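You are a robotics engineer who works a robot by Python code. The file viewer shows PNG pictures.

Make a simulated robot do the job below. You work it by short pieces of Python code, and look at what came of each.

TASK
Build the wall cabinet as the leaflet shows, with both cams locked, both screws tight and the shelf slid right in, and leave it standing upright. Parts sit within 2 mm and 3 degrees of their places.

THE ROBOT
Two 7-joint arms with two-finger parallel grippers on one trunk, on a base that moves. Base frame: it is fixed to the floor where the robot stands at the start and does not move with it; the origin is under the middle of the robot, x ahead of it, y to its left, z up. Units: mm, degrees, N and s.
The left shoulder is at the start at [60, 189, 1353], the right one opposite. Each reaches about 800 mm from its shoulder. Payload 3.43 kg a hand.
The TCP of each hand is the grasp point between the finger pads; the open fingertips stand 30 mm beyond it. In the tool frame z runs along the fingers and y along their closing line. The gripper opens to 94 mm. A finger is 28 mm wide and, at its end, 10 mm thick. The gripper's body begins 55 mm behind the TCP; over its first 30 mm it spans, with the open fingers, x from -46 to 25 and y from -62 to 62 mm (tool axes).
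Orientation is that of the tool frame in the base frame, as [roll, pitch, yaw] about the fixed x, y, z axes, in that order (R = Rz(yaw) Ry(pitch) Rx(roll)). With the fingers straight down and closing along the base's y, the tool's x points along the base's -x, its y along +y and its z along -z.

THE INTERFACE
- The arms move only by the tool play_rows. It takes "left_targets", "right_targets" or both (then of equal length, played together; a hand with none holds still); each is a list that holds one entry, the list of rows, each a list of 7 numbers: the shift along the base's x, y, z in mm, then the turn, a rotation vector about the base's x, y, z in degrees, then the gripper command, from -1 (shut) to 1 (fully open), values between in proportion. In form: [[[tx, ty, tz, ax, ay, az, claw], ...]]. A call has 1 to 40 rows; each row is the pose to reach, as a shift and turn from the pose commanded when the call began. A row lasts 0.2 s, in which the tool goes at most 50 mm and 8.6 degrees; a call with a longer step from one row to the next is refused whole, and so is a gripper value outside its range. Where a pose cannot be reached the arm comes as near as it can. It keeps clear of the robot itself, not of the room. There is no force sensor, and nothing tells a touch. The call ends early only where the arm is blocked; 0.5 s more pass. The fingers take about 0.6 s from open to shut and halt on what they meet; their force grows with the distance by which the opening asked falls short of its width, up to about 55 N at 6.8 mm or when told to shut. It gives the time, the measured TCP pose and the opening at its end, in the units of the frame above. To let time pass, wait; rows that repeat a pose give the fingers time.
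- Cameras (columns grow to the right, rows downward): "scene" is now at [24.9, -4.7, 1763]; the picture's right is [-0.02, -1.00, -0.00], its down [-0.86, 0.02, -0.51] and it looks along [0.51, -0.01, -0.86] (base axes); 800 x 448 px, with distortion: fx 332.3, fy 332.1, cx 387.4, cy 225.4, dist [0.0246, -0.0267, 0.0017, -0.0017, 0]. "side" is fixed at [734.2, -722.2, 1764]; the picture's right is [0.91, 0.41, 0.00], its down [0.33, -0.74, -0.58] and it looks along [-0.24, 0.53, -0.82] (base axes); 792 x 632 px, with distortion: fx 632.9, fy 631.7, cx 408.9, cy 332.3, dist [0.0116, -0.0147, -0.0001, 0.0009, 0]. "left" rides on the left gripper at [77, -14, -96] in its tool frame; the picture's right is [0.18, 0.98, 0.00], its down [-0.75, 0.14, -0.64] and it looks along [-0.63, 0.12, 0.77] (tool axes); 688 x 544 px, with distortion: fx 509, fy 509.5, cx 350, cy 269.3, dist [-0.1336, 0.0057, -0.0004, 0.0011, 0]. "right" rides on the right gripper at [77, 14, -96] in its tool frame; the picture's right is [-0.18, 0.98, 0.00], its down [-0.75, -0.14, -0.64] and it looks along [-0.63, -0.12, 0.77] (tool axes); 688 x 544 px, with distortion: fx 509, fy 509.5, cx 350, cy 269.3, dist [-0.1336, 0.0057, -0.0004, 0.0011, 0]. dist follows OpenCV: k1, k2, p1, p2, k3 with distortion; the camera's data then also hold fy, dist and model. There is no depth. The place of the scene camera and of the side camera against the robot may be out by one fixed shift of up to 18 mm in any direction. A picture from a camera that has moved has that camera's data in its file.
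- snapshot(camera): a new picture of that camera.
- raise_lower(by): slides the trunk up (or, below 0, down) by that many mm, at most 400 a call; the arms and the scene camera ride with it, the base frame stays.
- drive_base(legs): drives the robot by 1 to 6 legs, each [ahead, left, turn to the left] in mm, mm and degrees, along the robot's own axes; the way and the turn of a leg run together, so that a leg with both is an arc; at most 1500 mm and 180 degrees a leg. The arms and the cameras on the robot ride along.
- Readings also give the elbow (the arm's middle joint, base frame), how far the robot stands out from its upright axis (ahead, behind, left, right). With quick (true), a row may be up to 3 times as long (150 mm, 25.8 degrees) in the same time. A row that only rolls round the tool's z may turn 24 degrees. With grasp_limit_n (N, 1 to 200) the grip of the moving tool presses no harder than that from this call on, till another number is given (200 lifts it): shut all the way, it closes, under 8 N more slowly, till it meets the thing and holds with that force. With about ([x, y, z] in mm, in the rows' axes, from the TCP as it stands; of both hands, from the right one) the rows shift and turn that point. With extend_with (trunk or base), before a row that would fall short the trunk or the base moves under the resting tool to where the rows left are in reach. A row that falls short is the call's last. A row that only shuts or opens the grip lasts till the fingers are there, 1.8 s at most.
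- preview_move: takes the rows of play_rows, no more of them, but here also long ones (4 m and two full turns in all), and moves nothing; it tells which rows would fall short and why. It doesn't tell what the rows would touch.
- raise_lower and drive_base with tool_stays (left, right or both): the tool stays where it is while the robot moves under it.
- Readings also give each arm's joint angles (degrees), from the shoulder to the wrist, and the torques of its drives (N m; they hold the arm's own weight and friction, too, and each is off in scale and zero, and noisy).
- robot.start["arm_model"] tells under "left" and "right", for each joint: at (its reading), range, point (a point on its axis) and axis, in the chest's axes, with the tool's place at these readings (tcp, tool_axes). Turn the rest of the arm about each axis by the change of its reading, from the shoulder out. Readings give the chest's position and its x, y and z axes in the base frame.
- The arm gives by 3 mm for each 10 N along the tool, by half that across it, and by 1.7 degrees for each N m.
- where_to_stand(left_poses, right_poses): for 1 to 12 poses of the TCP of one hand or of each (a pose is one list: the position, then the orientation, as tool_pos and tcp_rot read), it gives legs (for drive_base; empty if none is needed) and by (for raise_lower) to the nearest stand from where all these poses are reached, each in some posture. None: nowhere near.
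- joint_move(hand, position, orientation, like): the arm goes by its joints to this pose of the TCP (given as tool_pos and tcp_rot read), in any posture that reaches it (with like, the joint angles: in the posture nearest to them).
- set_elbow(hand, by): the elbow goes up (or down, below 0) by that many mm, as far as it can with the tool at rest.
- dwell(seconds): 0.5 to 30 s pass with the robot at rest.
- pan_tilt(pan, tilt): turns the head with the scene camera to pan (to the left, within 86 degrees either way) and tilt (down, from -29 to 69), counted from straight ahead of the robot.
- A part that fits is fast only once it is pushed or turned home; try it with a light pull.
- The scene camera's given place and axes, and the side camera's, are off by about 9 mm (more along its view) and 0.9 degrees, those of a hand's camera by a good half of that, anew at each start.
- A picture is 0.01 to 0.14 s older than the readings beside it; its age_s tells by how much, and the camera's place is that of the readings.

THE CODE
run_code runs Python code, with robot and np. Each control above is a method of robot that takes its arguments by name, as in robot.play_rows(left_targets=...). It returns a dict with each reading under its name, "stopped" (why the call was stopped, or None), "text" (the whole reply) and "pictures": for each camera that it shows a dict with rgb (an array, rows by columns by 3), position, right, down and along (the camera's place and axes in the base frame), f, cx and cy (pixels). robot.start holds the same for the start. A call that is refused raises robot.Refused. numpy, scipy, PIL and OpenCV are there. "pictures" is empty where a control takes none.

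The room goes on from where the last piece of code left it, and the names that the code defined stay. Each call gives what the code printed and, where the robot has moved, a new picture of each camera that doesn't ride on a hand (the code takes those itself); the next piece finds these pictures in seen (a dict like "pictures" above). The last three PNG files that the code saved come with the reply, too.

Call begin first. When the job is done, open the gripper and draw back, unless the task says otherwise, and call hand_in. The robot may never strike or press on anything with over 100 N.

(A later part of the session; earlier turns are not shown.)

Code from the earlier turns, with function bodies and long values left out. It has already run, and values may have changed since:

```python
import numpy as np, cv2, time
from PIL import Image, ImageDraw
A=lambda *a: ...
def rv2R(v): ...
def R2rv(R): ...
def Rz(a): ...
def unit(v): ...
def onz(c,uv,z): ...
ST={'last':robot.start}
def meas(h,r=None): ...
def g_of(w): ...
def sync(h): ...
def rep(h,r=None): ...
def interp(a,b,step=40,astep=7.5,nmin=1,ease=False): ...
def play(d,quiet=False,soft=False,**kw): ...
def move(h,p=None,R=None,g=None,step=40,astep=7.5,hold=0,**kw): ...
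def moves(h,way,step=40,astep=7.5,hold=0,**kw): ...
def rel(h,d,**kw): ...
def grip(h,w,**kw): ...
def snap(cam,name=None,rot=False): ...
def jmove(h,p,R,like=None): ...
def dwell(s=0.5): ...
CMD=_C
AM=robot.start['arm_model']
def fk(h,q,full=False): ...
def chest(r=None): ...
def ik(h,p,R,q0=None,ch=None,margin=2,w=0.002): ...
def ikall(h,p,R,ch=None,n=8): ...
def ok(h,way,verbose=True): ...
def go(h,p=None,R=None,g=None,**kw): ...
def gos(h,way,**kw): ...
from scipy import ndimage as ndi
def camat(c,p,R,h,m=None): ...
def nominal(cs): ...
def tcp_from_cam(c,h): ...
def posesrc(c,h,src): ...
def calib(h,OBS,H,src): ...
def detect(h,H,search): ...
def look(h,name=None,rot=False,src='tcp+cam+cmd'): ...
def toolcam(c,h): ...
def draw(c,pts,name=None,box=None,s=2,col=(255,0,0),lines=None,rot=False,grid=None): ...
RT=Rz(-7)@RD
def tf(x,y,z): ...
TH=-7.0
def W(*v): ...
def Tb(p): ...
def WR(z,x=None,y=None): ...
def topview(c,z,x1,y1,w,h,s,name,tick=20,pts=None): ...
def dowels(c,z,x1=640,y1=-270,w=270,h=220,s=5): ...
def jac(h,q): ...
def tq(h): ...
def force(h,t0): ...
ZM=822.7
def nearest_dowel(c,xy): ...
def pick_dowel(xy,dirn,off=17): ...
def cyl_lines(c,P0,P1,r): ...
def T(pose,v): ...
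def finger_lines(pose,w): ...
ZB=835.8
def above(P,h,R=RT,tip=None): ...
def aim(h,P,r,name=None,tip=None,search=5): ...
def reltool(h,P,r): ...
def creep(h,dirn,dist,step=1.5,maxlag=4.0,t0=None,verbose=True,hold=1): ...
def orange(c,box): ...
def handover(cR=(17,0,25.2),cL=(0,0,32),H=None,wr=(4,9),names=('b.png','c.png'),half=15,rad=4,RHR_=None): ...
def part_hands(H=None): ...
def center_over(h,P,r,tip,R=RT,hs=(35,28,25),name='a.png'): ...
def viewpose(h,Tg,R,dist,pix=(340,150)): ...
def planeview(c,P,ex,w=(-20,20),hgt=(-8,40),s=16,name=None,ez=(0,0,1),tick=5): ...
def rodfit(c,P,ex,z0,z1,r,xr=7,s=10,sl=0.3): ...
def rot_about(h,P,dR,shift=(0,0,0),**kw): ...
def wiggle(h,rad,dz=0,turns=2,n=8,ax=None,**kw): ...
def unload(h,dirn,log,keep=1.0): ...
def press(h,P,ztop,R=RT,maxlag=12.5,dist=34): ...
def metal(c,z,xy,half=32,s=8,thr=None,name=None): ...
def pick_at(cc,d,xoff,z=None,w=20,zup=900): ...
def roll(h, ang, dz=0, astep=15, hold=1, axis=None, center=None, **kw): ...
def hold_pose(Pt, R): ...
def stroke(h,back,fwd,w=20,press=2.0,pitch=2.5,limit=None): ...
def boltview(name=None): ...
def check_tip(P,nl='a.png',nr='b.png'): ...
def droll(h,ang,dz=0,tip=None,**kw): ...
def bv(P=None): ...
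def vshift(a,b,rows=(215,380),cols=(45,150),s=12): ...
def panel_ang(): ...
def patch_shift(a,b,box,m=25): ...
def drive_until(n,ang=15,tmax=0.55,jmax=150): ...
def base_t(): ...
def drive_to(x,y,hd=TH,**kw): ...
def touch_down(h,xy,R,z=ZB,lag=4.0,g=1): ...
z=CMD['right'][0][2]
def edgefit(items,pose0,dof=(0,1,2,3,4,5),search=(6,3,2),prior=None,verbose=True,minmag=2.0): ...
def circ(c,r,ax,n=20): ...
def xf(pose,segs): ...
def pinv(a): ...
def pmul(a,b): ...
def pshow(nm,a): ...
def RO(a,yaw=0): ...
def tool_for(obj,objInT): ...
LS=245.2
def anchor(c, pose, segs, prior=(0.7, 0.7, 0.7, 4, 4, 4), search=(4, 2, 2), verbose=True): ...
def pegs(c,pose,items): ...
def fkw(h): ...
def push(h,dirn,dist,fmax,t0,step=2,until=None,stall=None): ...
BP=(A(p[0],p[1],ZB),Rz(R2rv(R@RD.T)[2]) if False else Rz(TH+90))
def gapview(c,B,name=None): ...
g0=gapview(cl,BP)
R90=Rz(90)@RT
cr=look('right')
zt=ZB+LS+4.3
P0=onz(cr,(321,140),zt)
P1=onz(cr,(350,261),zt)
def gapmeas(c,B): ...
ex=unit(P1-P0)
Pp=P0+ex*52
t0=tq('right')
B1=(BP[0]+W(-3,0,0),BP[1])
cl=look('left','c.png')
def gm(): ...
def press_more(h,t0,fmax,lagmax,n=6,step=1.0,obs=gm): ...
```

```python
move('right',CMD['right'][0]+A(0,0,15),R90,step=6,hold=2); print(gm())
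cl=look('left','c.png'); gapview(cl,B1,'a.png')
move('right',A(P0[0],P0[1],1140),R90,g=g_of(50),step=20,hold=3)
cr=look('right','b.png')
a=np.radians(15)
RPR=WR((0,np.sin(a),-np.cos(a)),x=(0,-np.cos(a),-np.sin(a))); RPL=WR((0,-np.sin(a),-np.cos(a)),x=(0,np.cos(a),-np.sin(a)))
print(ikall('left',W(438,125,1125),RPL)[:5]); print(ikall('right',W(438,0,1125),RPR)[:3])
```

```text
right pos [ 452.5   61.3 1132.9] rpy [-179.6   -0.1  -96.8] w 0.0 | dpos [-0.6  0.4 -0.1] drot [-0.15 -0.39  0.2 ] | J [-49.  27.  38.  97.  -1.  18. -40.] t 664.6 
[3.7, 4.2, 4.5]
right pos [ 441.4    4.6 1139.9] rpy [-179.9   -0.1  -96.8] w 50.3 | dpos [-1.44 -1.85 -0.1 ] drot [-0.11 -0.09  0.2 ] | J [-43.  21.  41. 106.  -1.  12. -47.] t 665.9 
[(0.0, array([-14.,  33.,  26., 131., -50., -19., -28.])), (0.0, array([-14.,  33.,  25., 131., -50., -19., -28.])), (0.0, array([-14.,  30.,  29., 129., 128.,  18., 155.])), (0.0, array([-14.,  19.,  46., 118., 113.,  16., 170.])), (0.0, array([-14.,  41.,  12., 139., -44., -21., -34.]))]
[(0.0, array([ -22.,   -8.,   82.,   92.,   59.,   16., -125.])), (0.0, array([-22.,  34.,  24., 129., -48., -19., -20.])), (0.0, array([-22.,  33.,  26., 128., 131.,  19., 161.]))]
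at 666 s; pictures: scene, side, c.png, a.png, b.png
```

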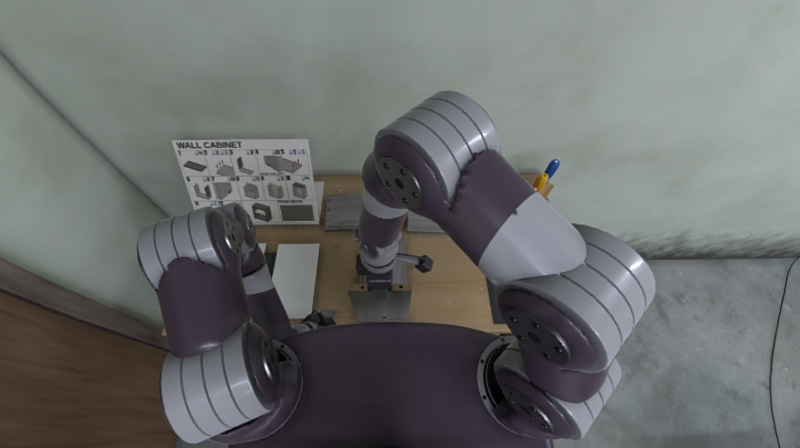

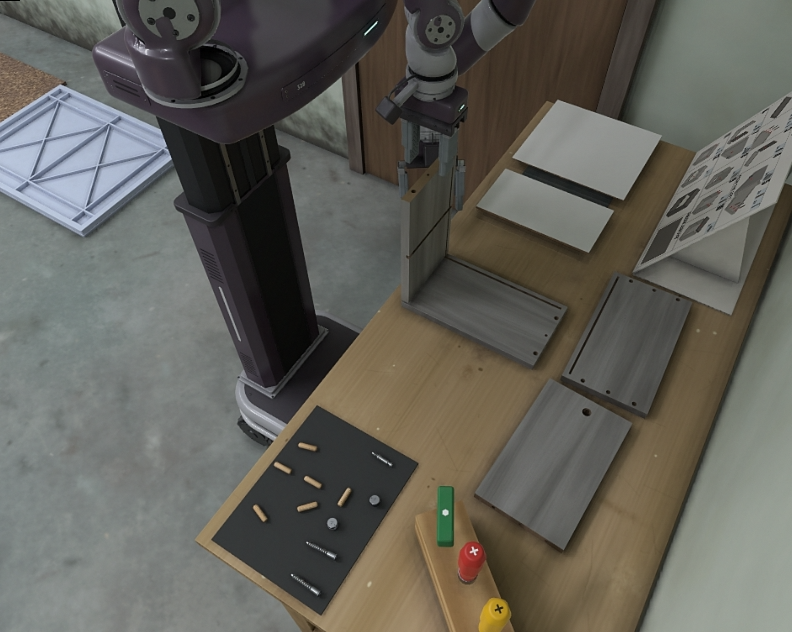

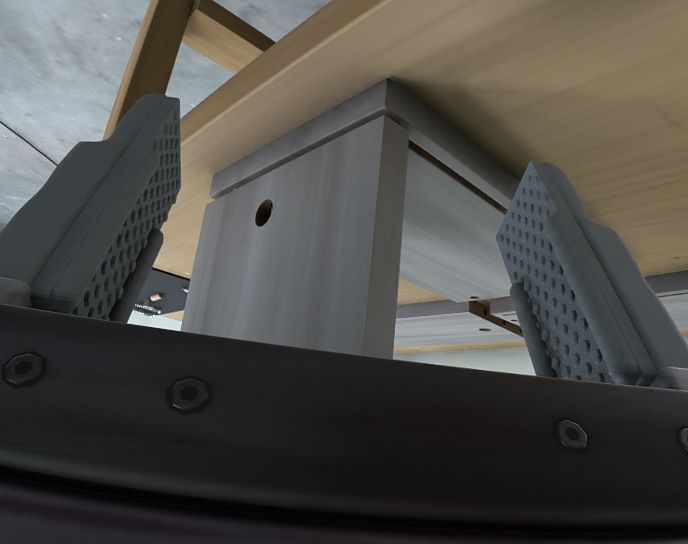

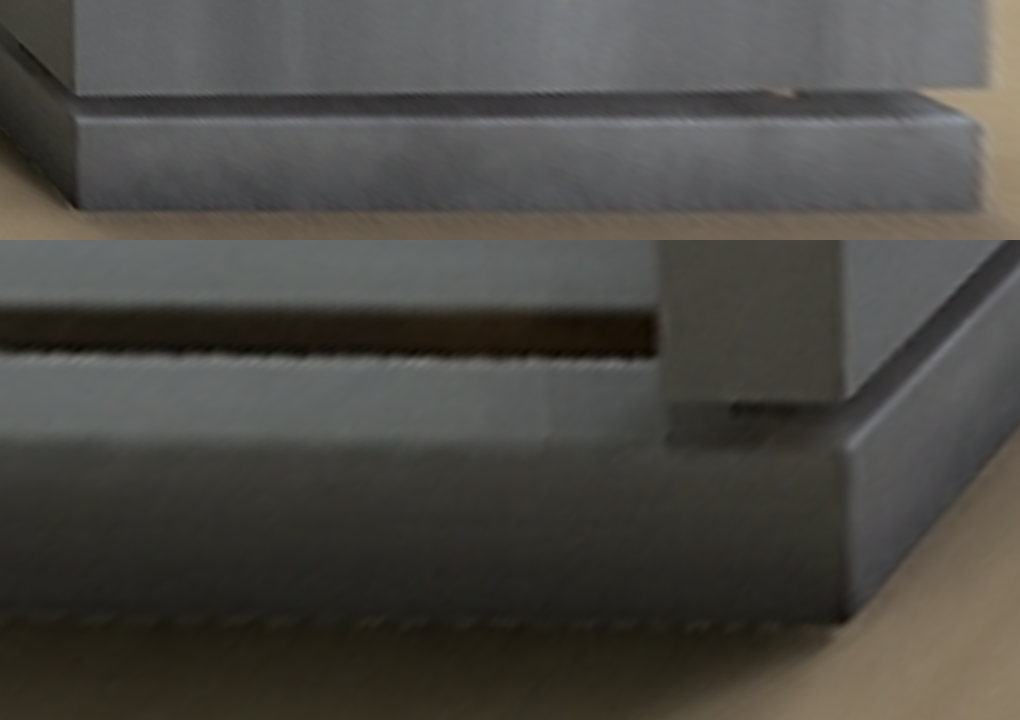

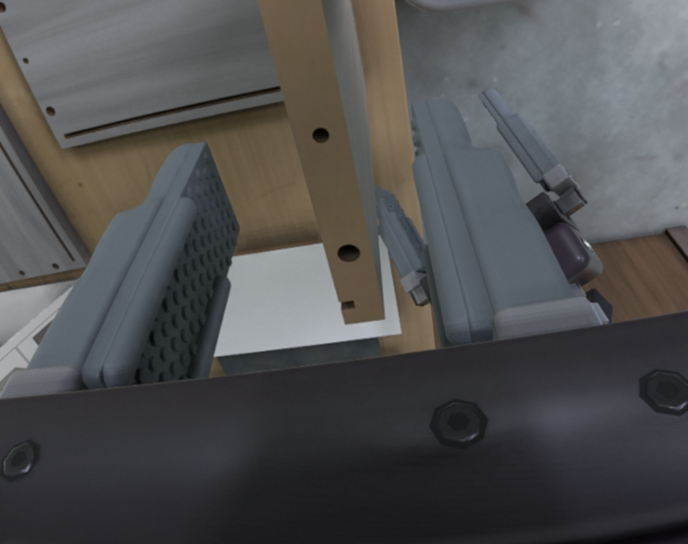

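```python
cr=look('right'); zt=1088.5
P0=onz(cr,(320.5,135),zt); P1=onz(cr,(348.5,252.5),zt); print(Tb(P0),Tb(P1),np.linalg.norm(P1-P0)); ex=unit(P1-P0)
def press_at(h,P,ztop,R,lagmax=15.3,obs=gm,n=7):
    move(h,A(P[0],P[1],ztop+30+9),R,g=-1,step=25,hold=2,quiet=True)
    move(h,A(P[0],P[1],ztop+30+2),R,step=5,hold=1,quiet=True); t0=tq(h)
    move(h,A(P[0],P[1],ztop+30-9),R,step=3,hold=1,quiet=True)
    for i in range(n):
        p,_=meas(h); e=p-CMD[h][0]; print('  e',e,'F',force(h,t0).round(0),'z',p[2],obs() if obs else '')
        d=min(2.5,lagmax-e[2])
        if d<0.35: break
        rel(h,(0,0,-d),hold=1,quiet=True)
    z=meas(h)[0][2]
    move(h,A(P[0],P[1],z),R,step=5,quiet=True); move(h,A(P[0],P[1],z+8),R,step=8,hold=1,quiet=True)
    print('after',z-30,obs() if obs else ''); return z-30
grip('right',0,quiet=True)
zf=press_at('right',P0-ex*60,1089,R90)
zb=press_at('right',P0+ex*66,1088,R90)
cl=look('left','c.png'); gapview(cl,B1,'a.png');
```

```text
[ 439.07   59.45 1088.5 ] [ 438.86  104.18 1088.5 ] 44.72311740828378
  e [ 1.1  -3.82  9.  ] F [ 2. -7. 26.] z 1119.0 [3.8, 4.0, 4.1]
  e [ 1.2  -4.02 11.4 ] F [ 2. -9. 33.] z 1118.9 [3.9, 4.0, 4.0]
  e [ 0.8  -4.22 13.8 ] F [  2. -10.  39.] z 1118.8 [3.9, 4.0, 3.9]
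PROBLEM stopped in row 2 (right hand): the arm was blocked; the commanded pose is now the measured one []
right pos [ 438.   -56.2 1119.7] rpy [-179.8   -0.1  -96.9] w 0.0 | dpos [ 2.   -2.12 16.2 ] drot [-0.12 -0.19  0.1 ] | J [-33.  18.  46. 110.  -2.   5. -55.] t 671.6 STOP stopped in row 2 (right hand): the arm was blocked; the commanded pose is now the measured one
Traceback (most recent call last):
  File "code99", line 16, in <module>
    zf=press_at('right',P0-ex*60,1089,R90)
  File "code99", line 11, in press_at
    rel(h,(0,0,-d),hold=1,quiet=True)
    ~~~^^^^^^^^^^^^^^^^^^^^^^^^^^^^^^
Stop: stopped in row 2 (right hand): the arm was blocked; the commanded pose is now the measured one[]
at 672 s; pictures: scene, side
```

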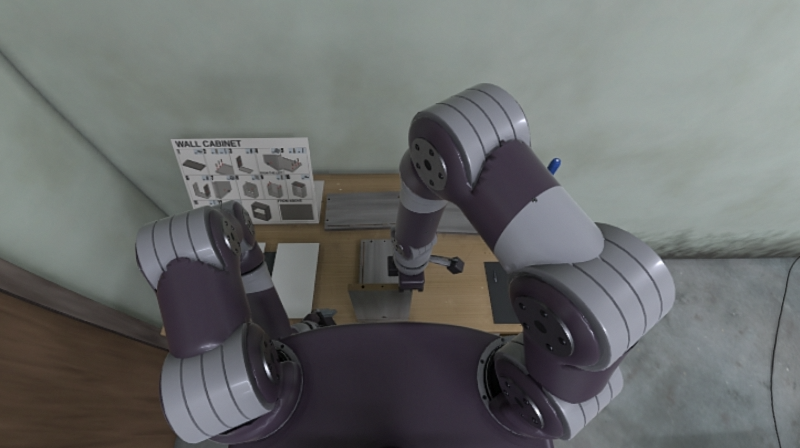

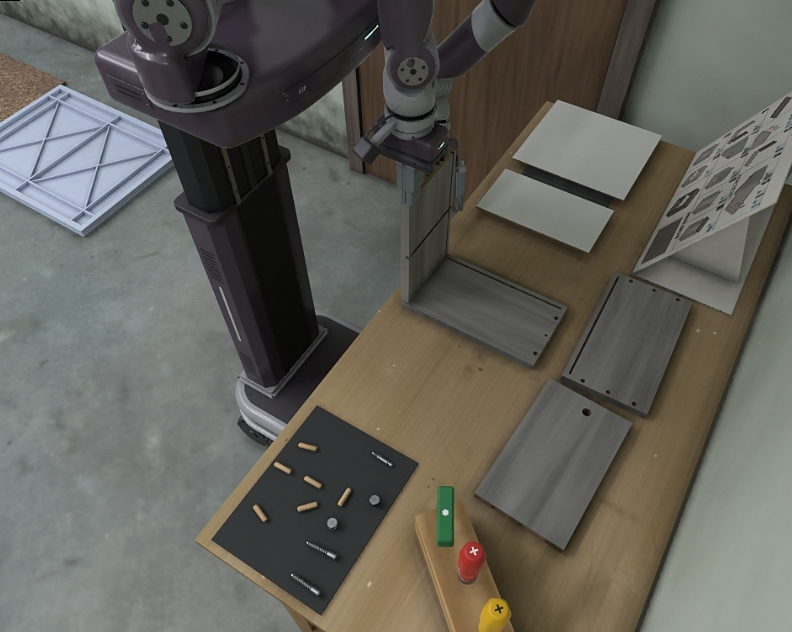

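```python
move('right',CMD['right'][0]+A(0,0,15),R90,step=6,hold=2); print(gm())
def tip_pose(P,R): # TCP so that the lowest fingertip edge is at P
    return hold_pose(P,R)
zt=1088.7
PRc=P0-ex*58; PLc=P0+ex*64; PRc[2]=PLc[2]=zt
pR=tip_pose(PRc,RPR); pL=tip_pose(PLc,RPL); print(Tb(pR),Tb(pL))
go('right',pR+A(0,0,25)+W(0,-15,0),RPR,step=15,astep=4,hold=1)
pl,Rl,_=CMD['left']
way=[(pl+W(0,70,30),Rl),(W(420,240,1140),Rl),(pL+W(0,60,30),RPL)]
print(ok('left',way))
```

```text
right pos [ 438.2  -56.5 1133.5] rpy [-179.7   -0.1  -96.9] w 0.0 | dpos [ 0.2 -0.3 -1.2] drot [-0.14 -0.29  0.1 ] | J [-33.  16.  45. 112.  -2.   7. -55.] t 672.9 
[3.9, 4.0, 3.8]
[ 439.33    7.21 1121.3 ] [ 438.77  117.69 1121.3 ]
right pos [ 434.   -61.5 1144.7] rpy [-179.9   14.9  -97.1] w 0.0 | dpos [-1.11 -0.23 -1.6 ] drot [-0.11 -0.08 -0.13] | J [ -21.  -12.   76.   98.   49.   18. -116.] t 674.2 
True
at 674 s; pictures: scene, side
```

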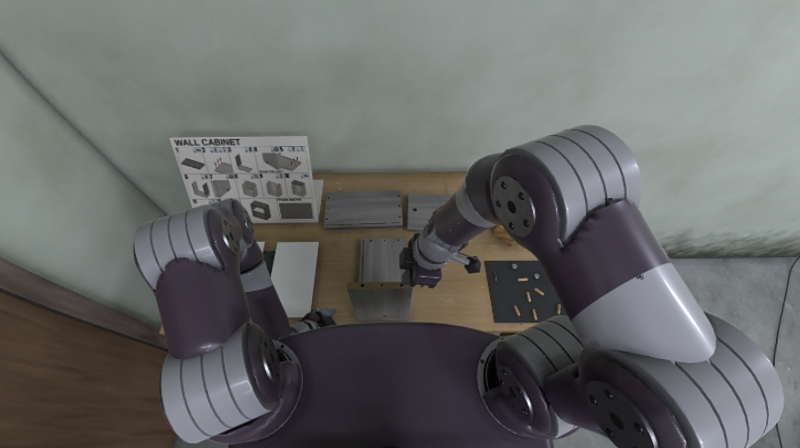

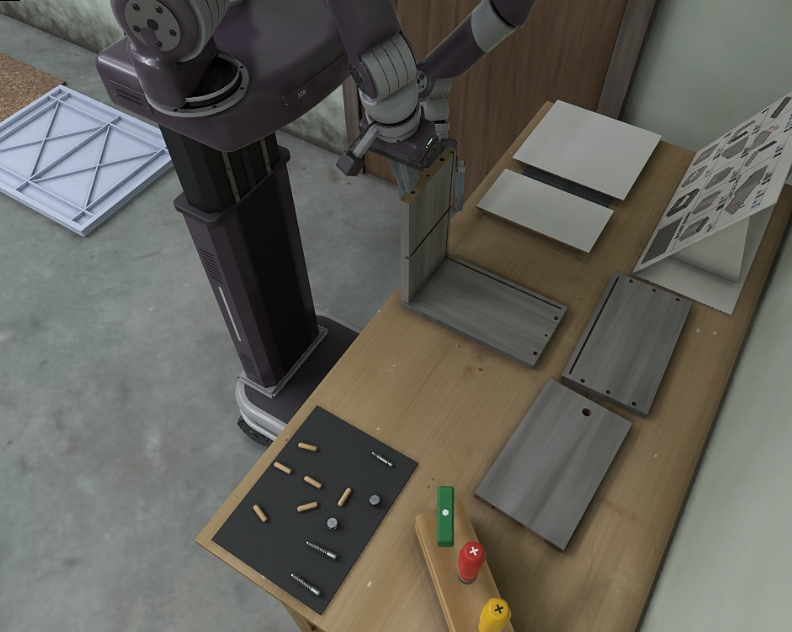

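```python
moves('left',way,hold=2)
cl=look('left','a.png')
print(ok('left',[(pL+A(0,0,8),RPL)]))
move('left',pL+A(0,0,14),RPL,g=-1,step=15,hold=3)
move('right',pR+A(0,0,14),RPR,step=10,hold=3)
snap('side','b.png');
```

```text
left pos [ 459.2  122.2 1150.2] rpy [-179.8   14.8   83. ] w 94.2 | dpos [ 2.04 -0.7  -1.1 ] drot [ 0.22  0.17 -0.05] | J [ -0.  28.  17. 139. -74. -16. -16.] t 677.4 
True
left pos [ 450.4   62.9 1132.5] rpy [179.9  14.8  82.9] w 0.0 | dpos [ 0.55 -0.44 -2.8 ] drot [ 0.19 -0.12 -0.07] | J [-15.  28.  24. 133. -59. -17. -17.] t 679.1 
right pos [ 437.   -46.3 1131.7] rpy [-179.9   14.8  -97.1] w 0.0 | dpos [ 0.07  0.08 -3.6 ] drot [-0.21 -0.07 -0.13] | J [ -25.   -9.   76.   96.   53.   17. -116.] t 680.8
at 681 s; pictures: scene, side, a.png, b.png
```

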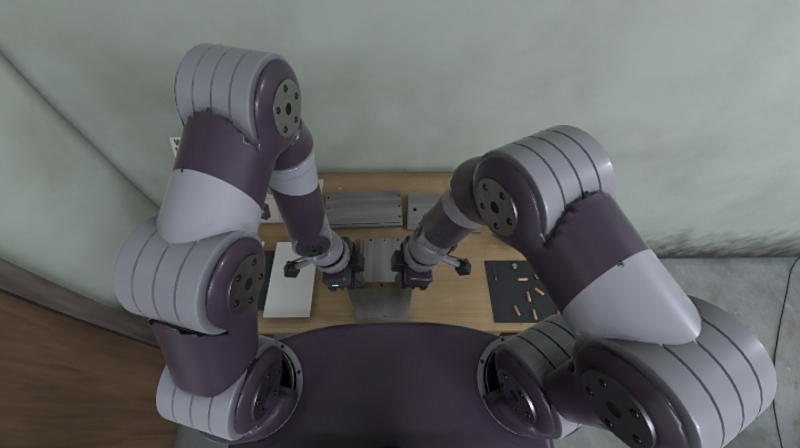

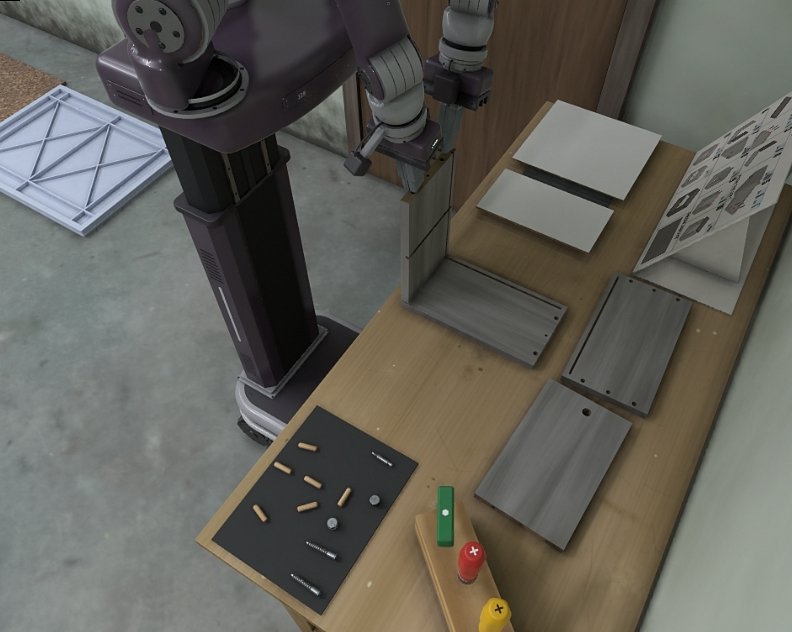

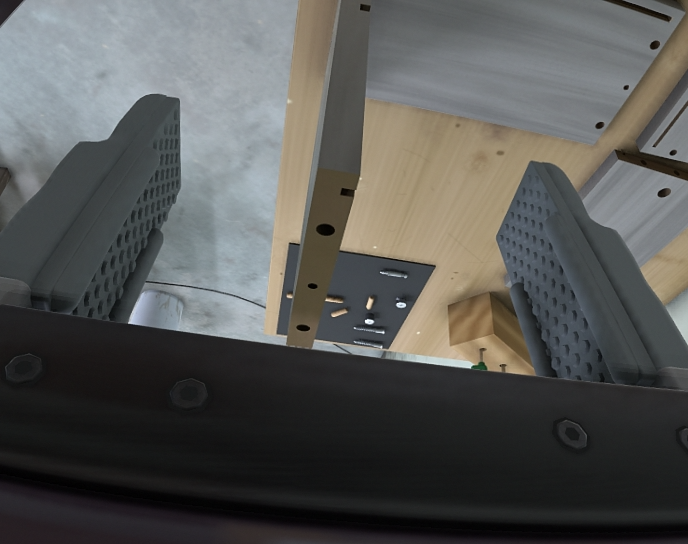

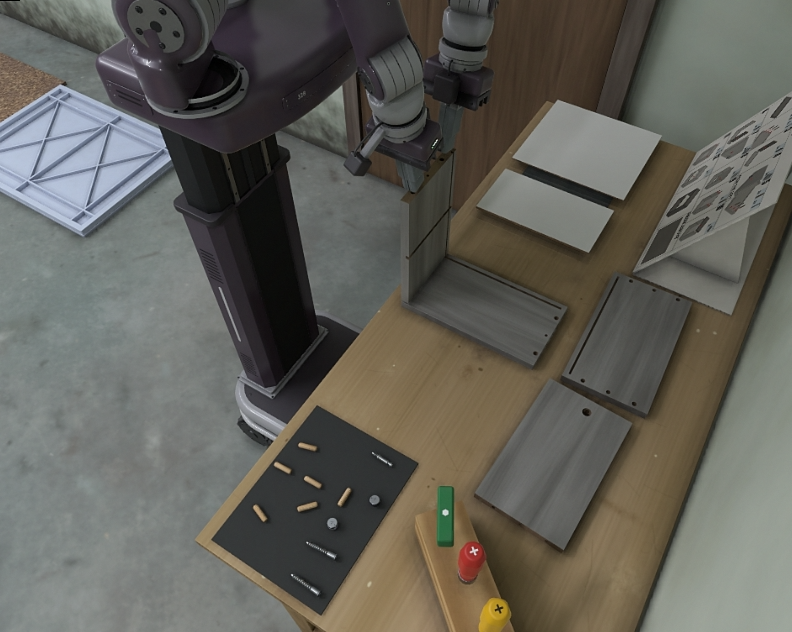

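```python
def rezero(hs,n=3):
    acc={h:[] for h in hs}; accR={h:[] for h in hs}
    for i in range(n):
        for s in (1,):
            play({h:[(CMD[h][0]+A(0,0,1.5),CMD[h][1],CMD[h][2]),tuple(CMD[h]),tuple(CMD[h]),tuple(CMD[h])] for h in hs},quiet=True)
        for h in hs:
            p,R=meas(h); acc[h].append(p-CMD[h][0]); accR[h].append(R2rv(R@CMD[h][1].T))
    for h in hs:
        d=np.mean(acc[h],0); r=np.mean(accR[h],0); print(h,'rezero',d,np.std(acc[h],0),r)
        CMD[h][0]=CMD[h][0]+d; CMD[h][1]=rv2R(r)@CMD[h][1]
dwell(1); rep('left'); rep('right'); print(ST['last']['chest position'])
rezero(['left','right'])
def both(pl,pr,Rl,Rr,n=1,hold=1):
    a=interp(tuple(CMD['left']),(pl,Rl,CMD['left'][2]),1e9,1e9,n); b=interp(tuple(CMD['right']),(pr,Rr,CMD['right'][2]),1e9,1e9,n)
    return play({'left':a+[a[-1]]*hold,'right':b+[b[-1]]*hold},quiet=True)
both(pL+A(0,0,3),pR+A(0,0,3),RPL,RPR,n=3,hold=3)
tL,tR=tq('left'),tq('right')
def press2(lagmax=12,n=12,step=2.0):
    for i in range(n):
        e={h:meas(h)[0]-CMD[h][0] for h in CMD}
        d={h:float(np.clip(lagmax-e[h][2],0,step)) for h in CMD}
        if max(d.values())<0.4: break
        both(CMD['left'][0]-A(0,0,d['left']),CMD['right'][0]-A(0,0,d['right']),CMD['left'][1],CMD['right'][1])
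        print(*[(h[0],meas(h)[0]-CMD[h][0],force(h,t).round(0),float(meas(h)[0][2])) for h,t in (('left',tL),('right',tR))])
press2(11.5)
```

```text
left pos [ 450.4   62.9 1132.4] rpy [179.9  14.8  82.9] w 0.0 | dpos [ 0.55 -0.44 -2.9 ] drot [ 0.19 -0.12 -0.07] | J [-15.  28.  25. 132. -59. -17. -17.] t 681.8 
right pos [ 436.9  -46.2 1131.8] rpy [180.   14.8 -97.1] w 0.0 | dpos [-0.03  0.18 -3.5 ] drot [-0.2   0.02 -0.1 ] | J [ -25.   -9.   76.   96.   53.   17. -116.] t 681.8 
[158.4, 21.6, 1394.3]
left rezero [-0.25 -0.68 -2.17] [0.8  0.21 0.66] [ 0.19 -0.12 -0.07]
right rezero [ 0.23  0.45 -1.87] [0.21 0.05 0.25] [-0.2   0.02 -0.1 ]
('l', array([ 1.85, -0.74, -0.4 ]), array([-1.,  0.,  3.]), 1121.9) ('r', array([ 0.57, -0.42,  0.5 ]), array([ 1., -0., -1.]), 1122.8)
('l', array([ 0.45, -1.24,  0.4 ]), array([-0.,  1.,  6.]), 1120.7) ('r', array([ 0.17, -0.52, -0.5 ]), array([-1., -1.,  6.]), 1119.8)
('l', array([ 0.55, -0.94,  2.4 ]), array([1., 0., 9.]), 1120.7) ('r', array([ 0.07, -0.52,  1.5 ]), array([ 0., -0.,  8.]), 1119.8)
('l', array([ 0.15, -0.94,  4.3 ]), array([ 1.,  0., 25.]), 1120.6) ('r', array([-0.23, -0.42,  3.5 ]), array([ 1.,  1., 13.]), 1119.8)
('l', array([-0.05, -0.94,  6.3 ]), array([ 1.,  0., 35.]), 1120.6) ('r', array([-1.03,  0.38,  6.2 ]), array([ 1.,  0., 19.]), 1120.5)
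('l', array([-1.85, -0.34,  7.8 ]), array([ 3.,  2., 42.]), 1120.1) ('r', array([-1.33,  0.68,  8.2 ]), array([ 1.,  0., 23.]), 1120.5)
('l', array([-0.25,  0.26,  8.5 ]), array([ 1., -0., 47.]), 1118.8) ('r', array([-0.63,  0.68,  9.9 ]), array([ 2.,  1., 26.]), 1120.2)
('l', array([ 0.45, -0.04, 10.5 ]), array([ 1.,  1., 51.]), 1118.8) ('r', array([-0.53, -0.12,  9.7 ]), array([ 1.,  1., 28.]), 1118.4)
('l', array([-0.55, -0.24, 10.8 ]), array([ 1., -0., 50.]), 1118.1) ('r', array([-1.33,  1.48, 11.3 ]), array([ 2.,  4., 29.]), 1118.2)
('l', array([-0.55, -0.24, 11.5 ]), array([ 1.,  0., 51.]), 1118.1) ('r', array([-1.33,  1.38, 11.5 ]), array([ 2.,  4., 29.]), 1118.2)
at 692 s; pictures: scene, side
```

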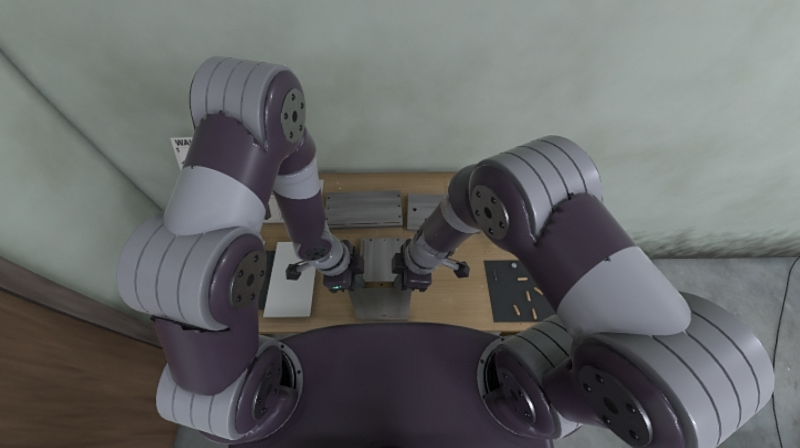

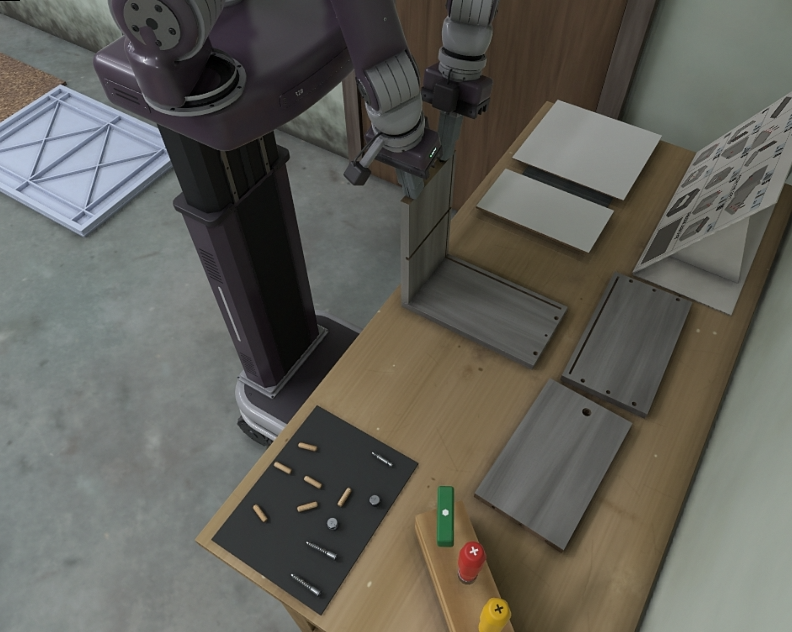

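```python
press2(13.0,n=6,step=1.0)
dwell(1); print(meas('left')[0],meas('right')[0])
zl,zr=meas('left')[0][2],meas('right')[0][2]
both(A(pL[0],pL[1],zl),A(pR[0],pR[1],zr),RPL,RPR,n=3)
both(A(pL[0],pL[1],zl+15),A(pR[0],pR[1],zr+15),RPL,RPR,n=2,hold=2); rep('left'); rep('right')
moves('left',[(pL+W(0,60,30),RPL,1),(W(420,240,1140),Rl),(pl+W(0,70,30),Rl),(pl,Rl)],hold=3)
print(gm()); cl=look('left','c.png'); gapview(cl,B1,'a.png');
```

```text
('l', array([-0.65, -0.24, 12.2 ]), array([ 1.,  0., 55.]), 1117.8) ('r', array([-1.33,  1.58, 12.2 ]), array([ 1.,  0., 33.]), 1117.9)
('l', array([-0.65,  0.66, 11.1 ]), array([ 2., -0., 56.]), 1115.9) ('r', array([-1.53,  0.58, 12.2 ]), array([ 1.,  3., 33.]), 1117.1)
('l', array([-0.75,  0.56, 11.9 ]), array([ 2.,  0., 57.]), 1115.7) ('r', array([-1.53,  0.58, 12.8 ]), array([ 1.,  3., 33.]), 1116.9)
('l', array([-0.05,  1.26, 12.8 ]), array([ 2., -1., 62.]), 1115.6) ('r', array([-0.83,  1.28, 12.9 ]), array([ 1.,  4., 33.]), 1116.8)
[ 449.8   64.7 1115.5] [ 436.1  -45.1 1116.8]
left pos [ 451.9   62.7 1129.8] rpy [-179.8   15.2   83.2] w 0.0 | dpos [ 2.05 -0.64 -0.7 ] drot [-0.18  0.22  0.15] | J [-14.  29.  25. 132. -59. -17. -17.] t 697.6 
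right pos [ 437.   -46.2 1131.4] rpy [180.   15.2 -97.1] w 0.0 | dpos [ 0.07  0.18 -0.4 ] drot [ 0.2  -0.02 -0.1 ] | J [ -24.   -9.   77.   95.   56.   17. -119.] t 697.6 
left pos [399.7 135.2 922.1] rpy [-179.8   32.3  118.1] w 94.1 | dpos [ 0.3   0.05 -0.62] drot [-0.34  0.01 -0.01] | J [ 22.  58.  68.  90. -42. -52. -47.] t 702.0 
[2.9, 6.7, 1.4]
at 702 s; pictures: scene, side, c.png, a.png
```

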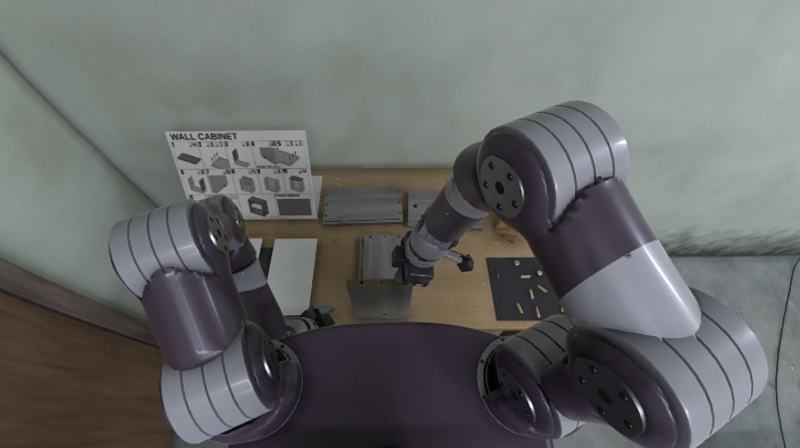

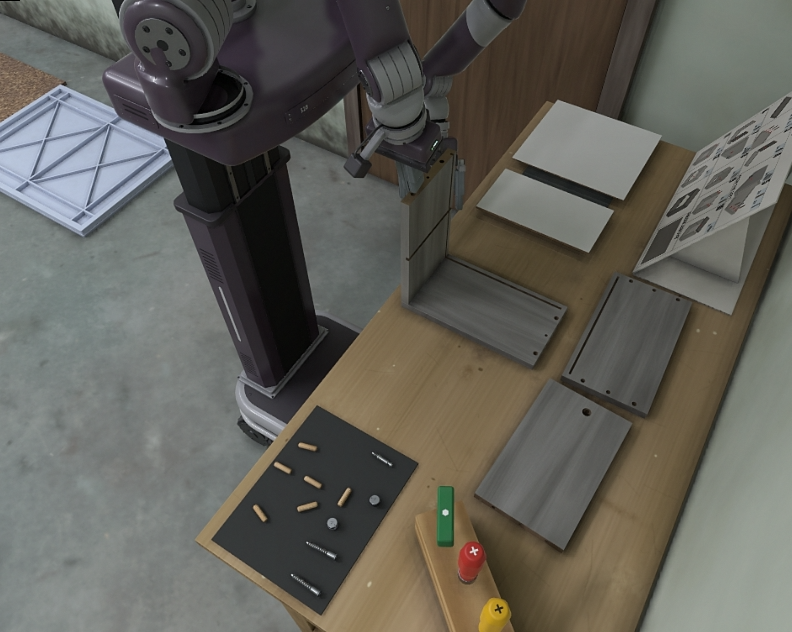

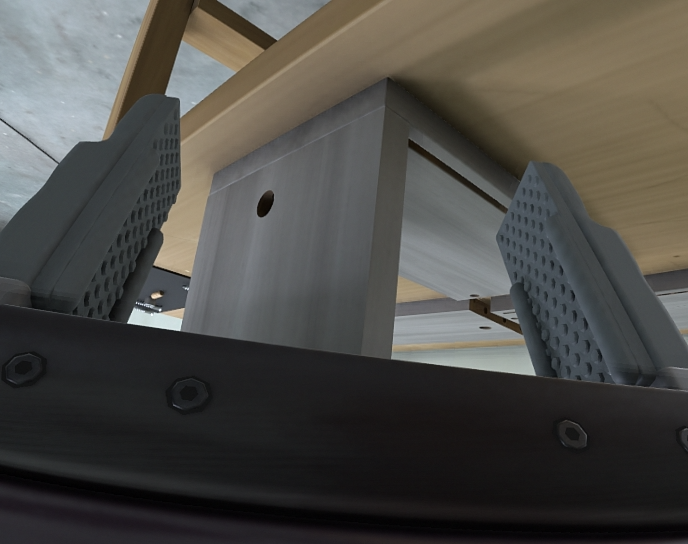

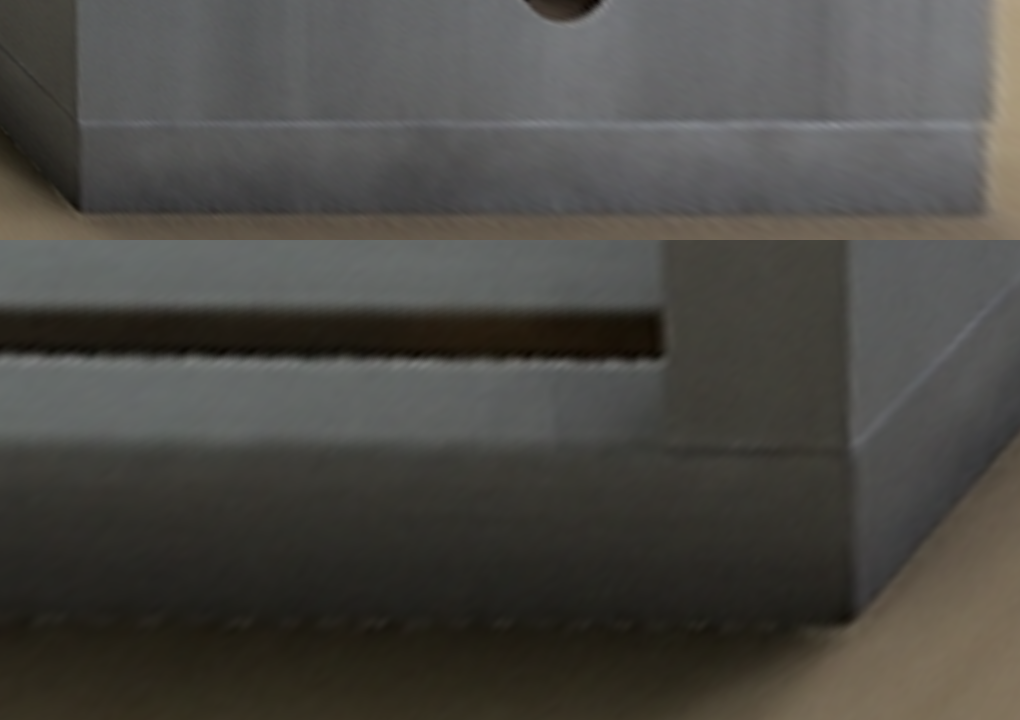

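```python
LS=249.0
P,Rt,pts=fk('right',A(AM['right']['at']),True)
for i,p in enumerate(pts): print(i+1,Rt.T@(p-P),AM['right']['range'][i])
print({k:ST['last'][k] for k in ST['last'] if 'stand' in k or 'chest' in k or 'out' in k})
def chest_at(tx,ty,hd,z):
    R=Rz(TH+hd); return W(tx,ty,z)+0*R@A(0,0,0),R
bt,hd=base_t(); print(bt,hd,Tb(chest()[0]),chest()[1])
RH0=WR((1,0,0),x=(0,0,1))
```

```text
1 [ 162.34  317.38 -184.26] [-129.0, 129.0]
2 [ 162.3   317.35 -284.26] [-18.0, 155.0]
3 [ 121.82  238.25 -415.82] [-26.0, 95.0]
4 [  49.96   97.76 -454.6 ] [2.0, 147.0]
5 [  23.67   46.32 -381.34] [-164.0, 164.0]
6 [  -0.09    0.03 -205.  ] [-115.0, 55.0]
7 [  -0.09   -0.01 -135.  ] [-172.0, 172.0]
{"left joints allow a turn about the tool's z of": [130.0, -220.0], 'stands out': [363.0, 252.0, 347.0, 275.0], 'chest position': [157.7, 21.7, 1370.9], 'chest axes': [[0.9927, -0.1203, -0.0009], [0.1203, 0.9927, -0.0006], [0.001, 0.0005, 1.0]]}
[154.4   36.49] -6.8 [ 153.88   40.76 1370.9 ] [[ 0.99  0.12  0.  ]
 [-0.12  0.99  0.  ]
 [-0.   -0.    1.  ]]
at 702 s; pictures: none, as the robot has not moved
```

```python
def chest_at(tx,ty,hd,z): return W(tx,ty+4,z),Rz(TH+hd)
def margin(h,q):
    rg=A(AM[h]['range']); return float(np.min(np.minimum(q-rg[:,0],rg[:,1]-q)))
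def best_ik(h,p,R,ch,seeds):
    out=[]
    for s in seeds:
        q,e=ik(h,p,R,A(s,),ch,margin=6); out.append((e>1,-margin(h,q),e,q))
    out.sort(key=lambda x:x[:2]); return out[0][2],out[0][3]
SR=[(0,60,20,90,0,-50,0),(0,60,40,90,60,-50,-60),(-20,50,40,90,-60,-50,60),(0,50,40,90,120,40,0),(0,50,40,90,-120,40,0)]
import time; t=time.time()
for hd in (0,-30,-45,-60):
  for tx,ty in ((-100,250),(-50,250),(0,300),(-100,350),(50,350),(-50,150),(-150,200)):
    ch=chest_at(tx,ty,hd,1300)
    e1,q1=best_ik('right',W(398,60,860),RH0,ch,SR[:3]); e2,q2=best_ik('right',W(275,60,860),RH0,ch,SR[:3])
    e3,q3=best_ik('left',W(515,70,866),RO(35,60),ch,[(20,60,50,60,-40,-40,-40),(20,60,20,60,0,0,0)])
    print(hd,tx,ty,'|',round(e1),q1.round(0).astype(int),round(e2),q2.round(0).astype(int),round(e3),q3.round(0).astype(int))
print(time.time()-t)
```

```text
0 -100 250 | 38 [  -5  122  -12   87   11 -106 -166] 29 [ -14   94   65   44   22 -109 -166] 18 [-35 117 -12  20  -8  19  11]
0 -50 250 | 34 [  -8  106   24   72   16 -109 -166] 22 [ -22   95   81   28   29 -109 -166] 0 [-38  96  15  23 -22  12  28]
0 0 300 | 48 [   2   96   58   46    8 -109 -166] 0 [-101  121   49   61   97  -81 -130] 0 [ -46  102   -6   45  122  -11 -109]
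0 -100 350 | 26 [  27   98   62    8  -31  -80 -166] 0 [  44  104   34   66  -46 -107  163] 69 [-42 116 -12  20 -20  14  28]
0 50 350 | 0 [  52  107   30   71  -55 -107  157] 0 [ 110  109   30   73 -107  -79  150] 0 [ -54  103   -5   40  126  -17 -107]
0 -50 150 | 11 [ -29  123  -12   91   32 -108 -166] 0 [ -57  110   28   75   61 -107 -151] 0 [-28  81  20  52  -7  -8   6]
0 -150 200 | 39 [ -10  120  -12   78   12  -95 -166] 18 [ -21  104   30   69   26 -109 -166] 32 [-28 116 -12  20   4  17  -5]
-30 -100 250 | 35 [-35 109  40   8  12 -67 166] 34 [ -22  122  -12   90  -15 -109  166] 0 [ -5  78  25  51  19 -10 -15]
-30 -50 250 | 42 [-28 121 -12  77  -5 -95 166] 31 [ -41  100   39   62   18 -109 -166] 0 [ -9  70  36  56  19 -17 -10]
-30 0 300 | 30 [ -14  121  -12   87  -20 -103  166] 9 [  -1   97   54   52  -33 -109  166] 0 [-19  72  31  60  35 -20 -17]
-30 -100 350 | 48 [-16 121 -12  65 -11 -81 166] 20 [  -2  121  -12   88  -30 -103  166] 0 [ -15  103   -7   41  133  -11 -122]
-30 50 350 | 11 [   0  122  -12   90  -33 -107  166] 0 [  29  107   34   70  -62 -105  154] 0 [-29  76  24  63  51 -21 -25]
-30 -50 150 | 39 [ -49  119  -12   77   19  -92 -166] 4 [ -62  119   -2   87   35 -109 -166] 0 [  3  65  38  71  -4 -28   1]
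-30 -150 200 | 13 [-39 149 -20   8  17 -48 166] 35 [ -43  120  -12   82   16  -99 -166] 0 [  3  83  20  48 -17  -6  14]
-45 -100 250 | 19 [ -39  149  -19    8  -15  -48 -166] 38 [ -37  121  -12   83  -12 -100  166] 0 [ 12  71  31  63   5 -20  -3]
-45 -50 250 | 38 [-47 108  41   8  10 -67 166] 30 [ -33  122  -12   91  -18 -109  166] 0 [  8  66  37  70   9 -28  -2]
-45 0 300 | 39 [-30 120 -12  78 -16 -94 166] 11 [ -18  108   20   75  -31 -109  166] 0 [ -4  66  35  73  22 -29  -4]
-45 -100 350 | 3 [ -28  140  -12   14  -22  -53 -166] 35 [-20 119 -12  81 -26 -95 166] 0 [  2  86  11  57  45 -11 -34]
-45 50 350 | 27 [-17 120 -12  84 -30 -99 166] 0 [   2  106   29   69  -50 -106  162] 0 [-15  65  39  66  39 -27 -11]
-45 -50 150 | 46 [ -56  121  -12   65    9  -83 -166] 20 [ -69  121  -12   89   27 -105 -166] 0 [ 23  61  44  77  -7 -37  -1]
-45 -150 200 | 27 [-51 138 -12  11  16 -42 166] 42 [ -50  121  -12   71    5  -89 -166] 0 [ 21  74  26  60 -13 -16   7]
-60 -100 250 | 38 [-59 141 -14   8  11 -40 166] 42 [-50 120 -12  74 -10 -91 166] 0 [ 32  65  37  70  -2 -28   0]
-60 -50 250 | 37 [-59 149 -19   8  11 -49 166] 34 [ -46  120  -12   84  -18 -101  166] 0 [ 28  61  43  76   2 -35   0]
-60 0 300 | 47 [-45 120 -12  68 -13 -84 166] 17 [ -32  121  -12   89  -31 -105  166] 0 [ 15  61  43  78  15 -37   1]
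-60 -100 350 | 28 [-42 133 -12  20 157  47  14] 47 [-35 119 -12  72 -22 -86 166] 0 [ 20  71  33  56  22 -16 -13]
-60 50 350 | 41 [-32 119 -12  77 -27 -91 166] 1 [ -16  123  -12   89  -46 -104  166] 0 [  2  63  40  79  27 -36   1]
-60 -50 150 | 14 [-70 149 -19   8  18 -50 166] 34 [-75  98  63   8  20 -79 166] 0 [ 45  58  47  82 -13 -42  -3]
-60 -150 200 | 50 [-63 132 -12  15  14 -37 166] 33 [-65 114  31   8  13 -64 166] 0 [ 42  70  31  67 -17 -23   6]
37.28246998786926
at 702 s; pictures: none, as the robot has not moved
```

```python
RHD=WR((1,0,0),x=(0,0,-1))
t=time.time()
for hd in (0,-20,-40):
  for tx,ty in ((-100,250),(-50,250),(0,300),(-100,150),(-50,150),(-150,200),(0,200)):
    ch=chest_at(tx,ty,hd,1280)
    e1,q1=best_ik('right',W(398,60,860),RHD,ch,SR[:1]); e2,q2=best_ik('right',W(275,60,860),RHD,ch,SR[:1])
    e3,q3=best_ik('left',W(515,70,866),RO(35,60),ch,[(0,70,35,60,10,-25,-10)])
    print(hd,tx,ty,'|',round(e1),q1.round(0).astype(int),round(e2),q2.round(0).astype(int),round(e3),q3.round(0).astype(int))
print(time.time()-t)
```

```text
0 -100 250 | 0 [   2   99   29   65   -2 -103    0] 0 [   3   87   78   34   -4 -109   -1] 11 [-35 115 -12  20  -7  22  10]
0 -50 250 | 0 [   2   95   43   62   -2 -109   -1] 8 [  13   89   89   22  -15 -109   -5] 0 [ -38   99   -9   51  135   -6 -128]
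0 0 300 | 0 [  23   90   59   51  -24 -109   -8] 0 [ 79 104  44  72 -81 -97 -40] 0 [ -46   97   -7   52  114  -10 -101]
0 -100 150 | 0 [-22 100  26  64  22 -99   4] 0 [ -40   95   46   63   43 -109   17] 0 [ -25   98  -11   58 -105   -3  102]
0 -50 150 | 0 [ -27   98   32   67   28 -106    8] 0 [ -57  100   42   71   61 -107   28] 0 [-28  76  22  54  -7  -8   6]
0 -150 200 | 0 [ -9 102  22  60   9 -93   1] 0 [ -15   92   51   57   16 -109    5] 24 [-28 115 -12  20   3  20  -5]
0 0 200 | 0 [ -18   89   63   48   19 -109    6] 0 [ -75  104   47   70   79 -100   41] 0 [-37  73  26  57  20 -12 -14]
-20 -100 250 | 0 [-20 103  20  58   0 -91   0] 0 [ -21   94   46   59    1 -109    0] 0 [-16  89   2  59  40  -5 -35]
-20 -50 250 | 0 [ -20  100   26   64    0 -100    0] 0 [ -21   88   71   40    1 -109    0] 0 [-20  75  23  59  27 -12 -18]
-20 0 300 | 0 [  -7   99   32   67  -14 -107   -4] 0 [  11   88   78   36  -33 -109  -12] 0 [-29  77  17  64  44 -16 -27]
-20 -100 150 | 0 [-39 104  17  56  19 -87  -1] 0 [ -50   98   32   67   31 -105    9] 0 [ -5  72  26  60 -12 -14   7]
-20 -50 150 | 0 [-42 101  24  62  22 -96   3] 0 [ -58   98   37   69   41 -109   16] 0 [ -8  64  36  67  -3 -22   1]
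-20 -150 200 | 0 [-28 109  11  49   9 -79  -2] 0 [ -33   99   29   65   13 -103    3] 0 [ -8  85  19  37  15   4 -17]
-20 0 200 | 0 [ -34   98   32   67   15 -107    5] 0 [ -53   89   76   39   36 -109   13] 0 [-19  62  39  69  12 -24  -4]
-40 -100 250 | 0 [-38 111   9  46  -2 -76   1] 0 [ -37   99   27   64   -3 -101    0] 0 [  6  67  33  61   9 -16  -5]
-40 -50 250 | 0 [-38 104  17  55  -2 -87   0] 0 [ -36   98   35   67   -4 -109   -1] 0 [  2  62  39  68  12 -24  -4]
-40 0 300 | 0 [-27 101  23  61 -13 -95  -1] 0 [ -17   92   53   56  -25 -109   -8] 0 [ -9  63  37  70  26 -25  -8]
-40 -100 150 | 0 [-53 113   6  43  14 -73  -4] 0 [-60 100  25  63  20 -98   3] 0 [ 19  62  37  71 -12 -26   3]
-40 -50 150 | 0 [-55 106  15  54  15 -85  -1] 0 [ -64   99   31   67   25 -105    7] 0 [ 16  57  44  78  -6 -33   0]
-40 -150 200 | 0 [-45 135 -12  20   6 -52  -4] 0 [-47 102  20  59   7 -91   0] 0 [ 15  72  26  60 -12 -13   8]
-40 0 200 | 0 [-48 101  24  62   8 -96   1] 0 [ -54   90   60   50   15 -109    5] 0 [  3  55  47  80   7 -36   0]
9.91259503364563
at 702 s; pictures: none, as the robot has not moved
```

```python
cs=snap('side'); print([Tb(onz(cs,uv,0)).round(0) for uv in ((85,235),(168,150),(0,178),(62,85),(365,215))])
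gos('left',[(pl+W(0,80,40),Rl),(W(420,390,1020),RO(15,30))],quiet=True)
jmove('left',W(420,400,1030),RT,like=(10,50,10,90,0,30,-10))
gos('right',[(W(430,-60,1160),RPR,1),(W(450,-200,1080),RT,1)])
drive_to(127,-110)
go('right',W(585,-357,930),RT,g=g_of(60),hold=2)
c1=look('right','a.png')
go('right',W(590,-357,880),RT,g=g_of(60),hold=3)
c2=look('right','b.png')
topview(c2,ZM+12,615,-332,50,50,18,'c.png',tick=5);
```

```text
[array([-1129.,   191.,     0.]), array([-1212.,   728.,     0.]), array([-1679.,   236.,     0.]), array([-1974.,   819.,     0.]), array([-272.,  837.,    0.])]
left pos [ 466.7  345.9 1030. ] rpy [180.    0.  173.1] w 94.1 | dpos [1.08 0.07 0.  ] drot [ 0.  -0.   0.1] | J [ 39.  36.  42. 106.  -0.  -5. -39.] t 705.9 
right pos [ 422.1 -251.4 1079.7] rpy [-179.9    0.2  173.2] w 93.4 | dpos [-0.17  1.95 -0.3 ] drot [-0.12 -0.19  0.2 ] | J [ 12.  15.  60. 104.  83.  -0. -95.] t 710.2 
base [109.7, -123.7, -6.6] chest [112.1, -121.1, 1395.5] None []
base(table) (array([ 123.95, -109.31]), -6.6) L [ 393.08  251.48 1030.3 ] R [ 420.92 -347.79 1079.9 ]
right pos [ 519.7 -420.6  943.3] rpy [-179.4    3.4  173.2] w 59.8 | dpos [-17.43   5.03  13.3 ] drot [-1.   -3.3   0.18] | J [  9.  90. -12.  99.  84.   0. -93.] t 717.0 
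right pos [ 524.6 -421.7  893.7] rpy [-179.3    4.   173.1] w 59.8 | dpos [-17.49   4.54  13.7 ] drot [-1.18 -3.89  0.08] | J [  8.  93. -12.  95.  83.   0. -92.] t 718.9
at 719 s; pictures: scene, side, a.png, b.png, c.png
```

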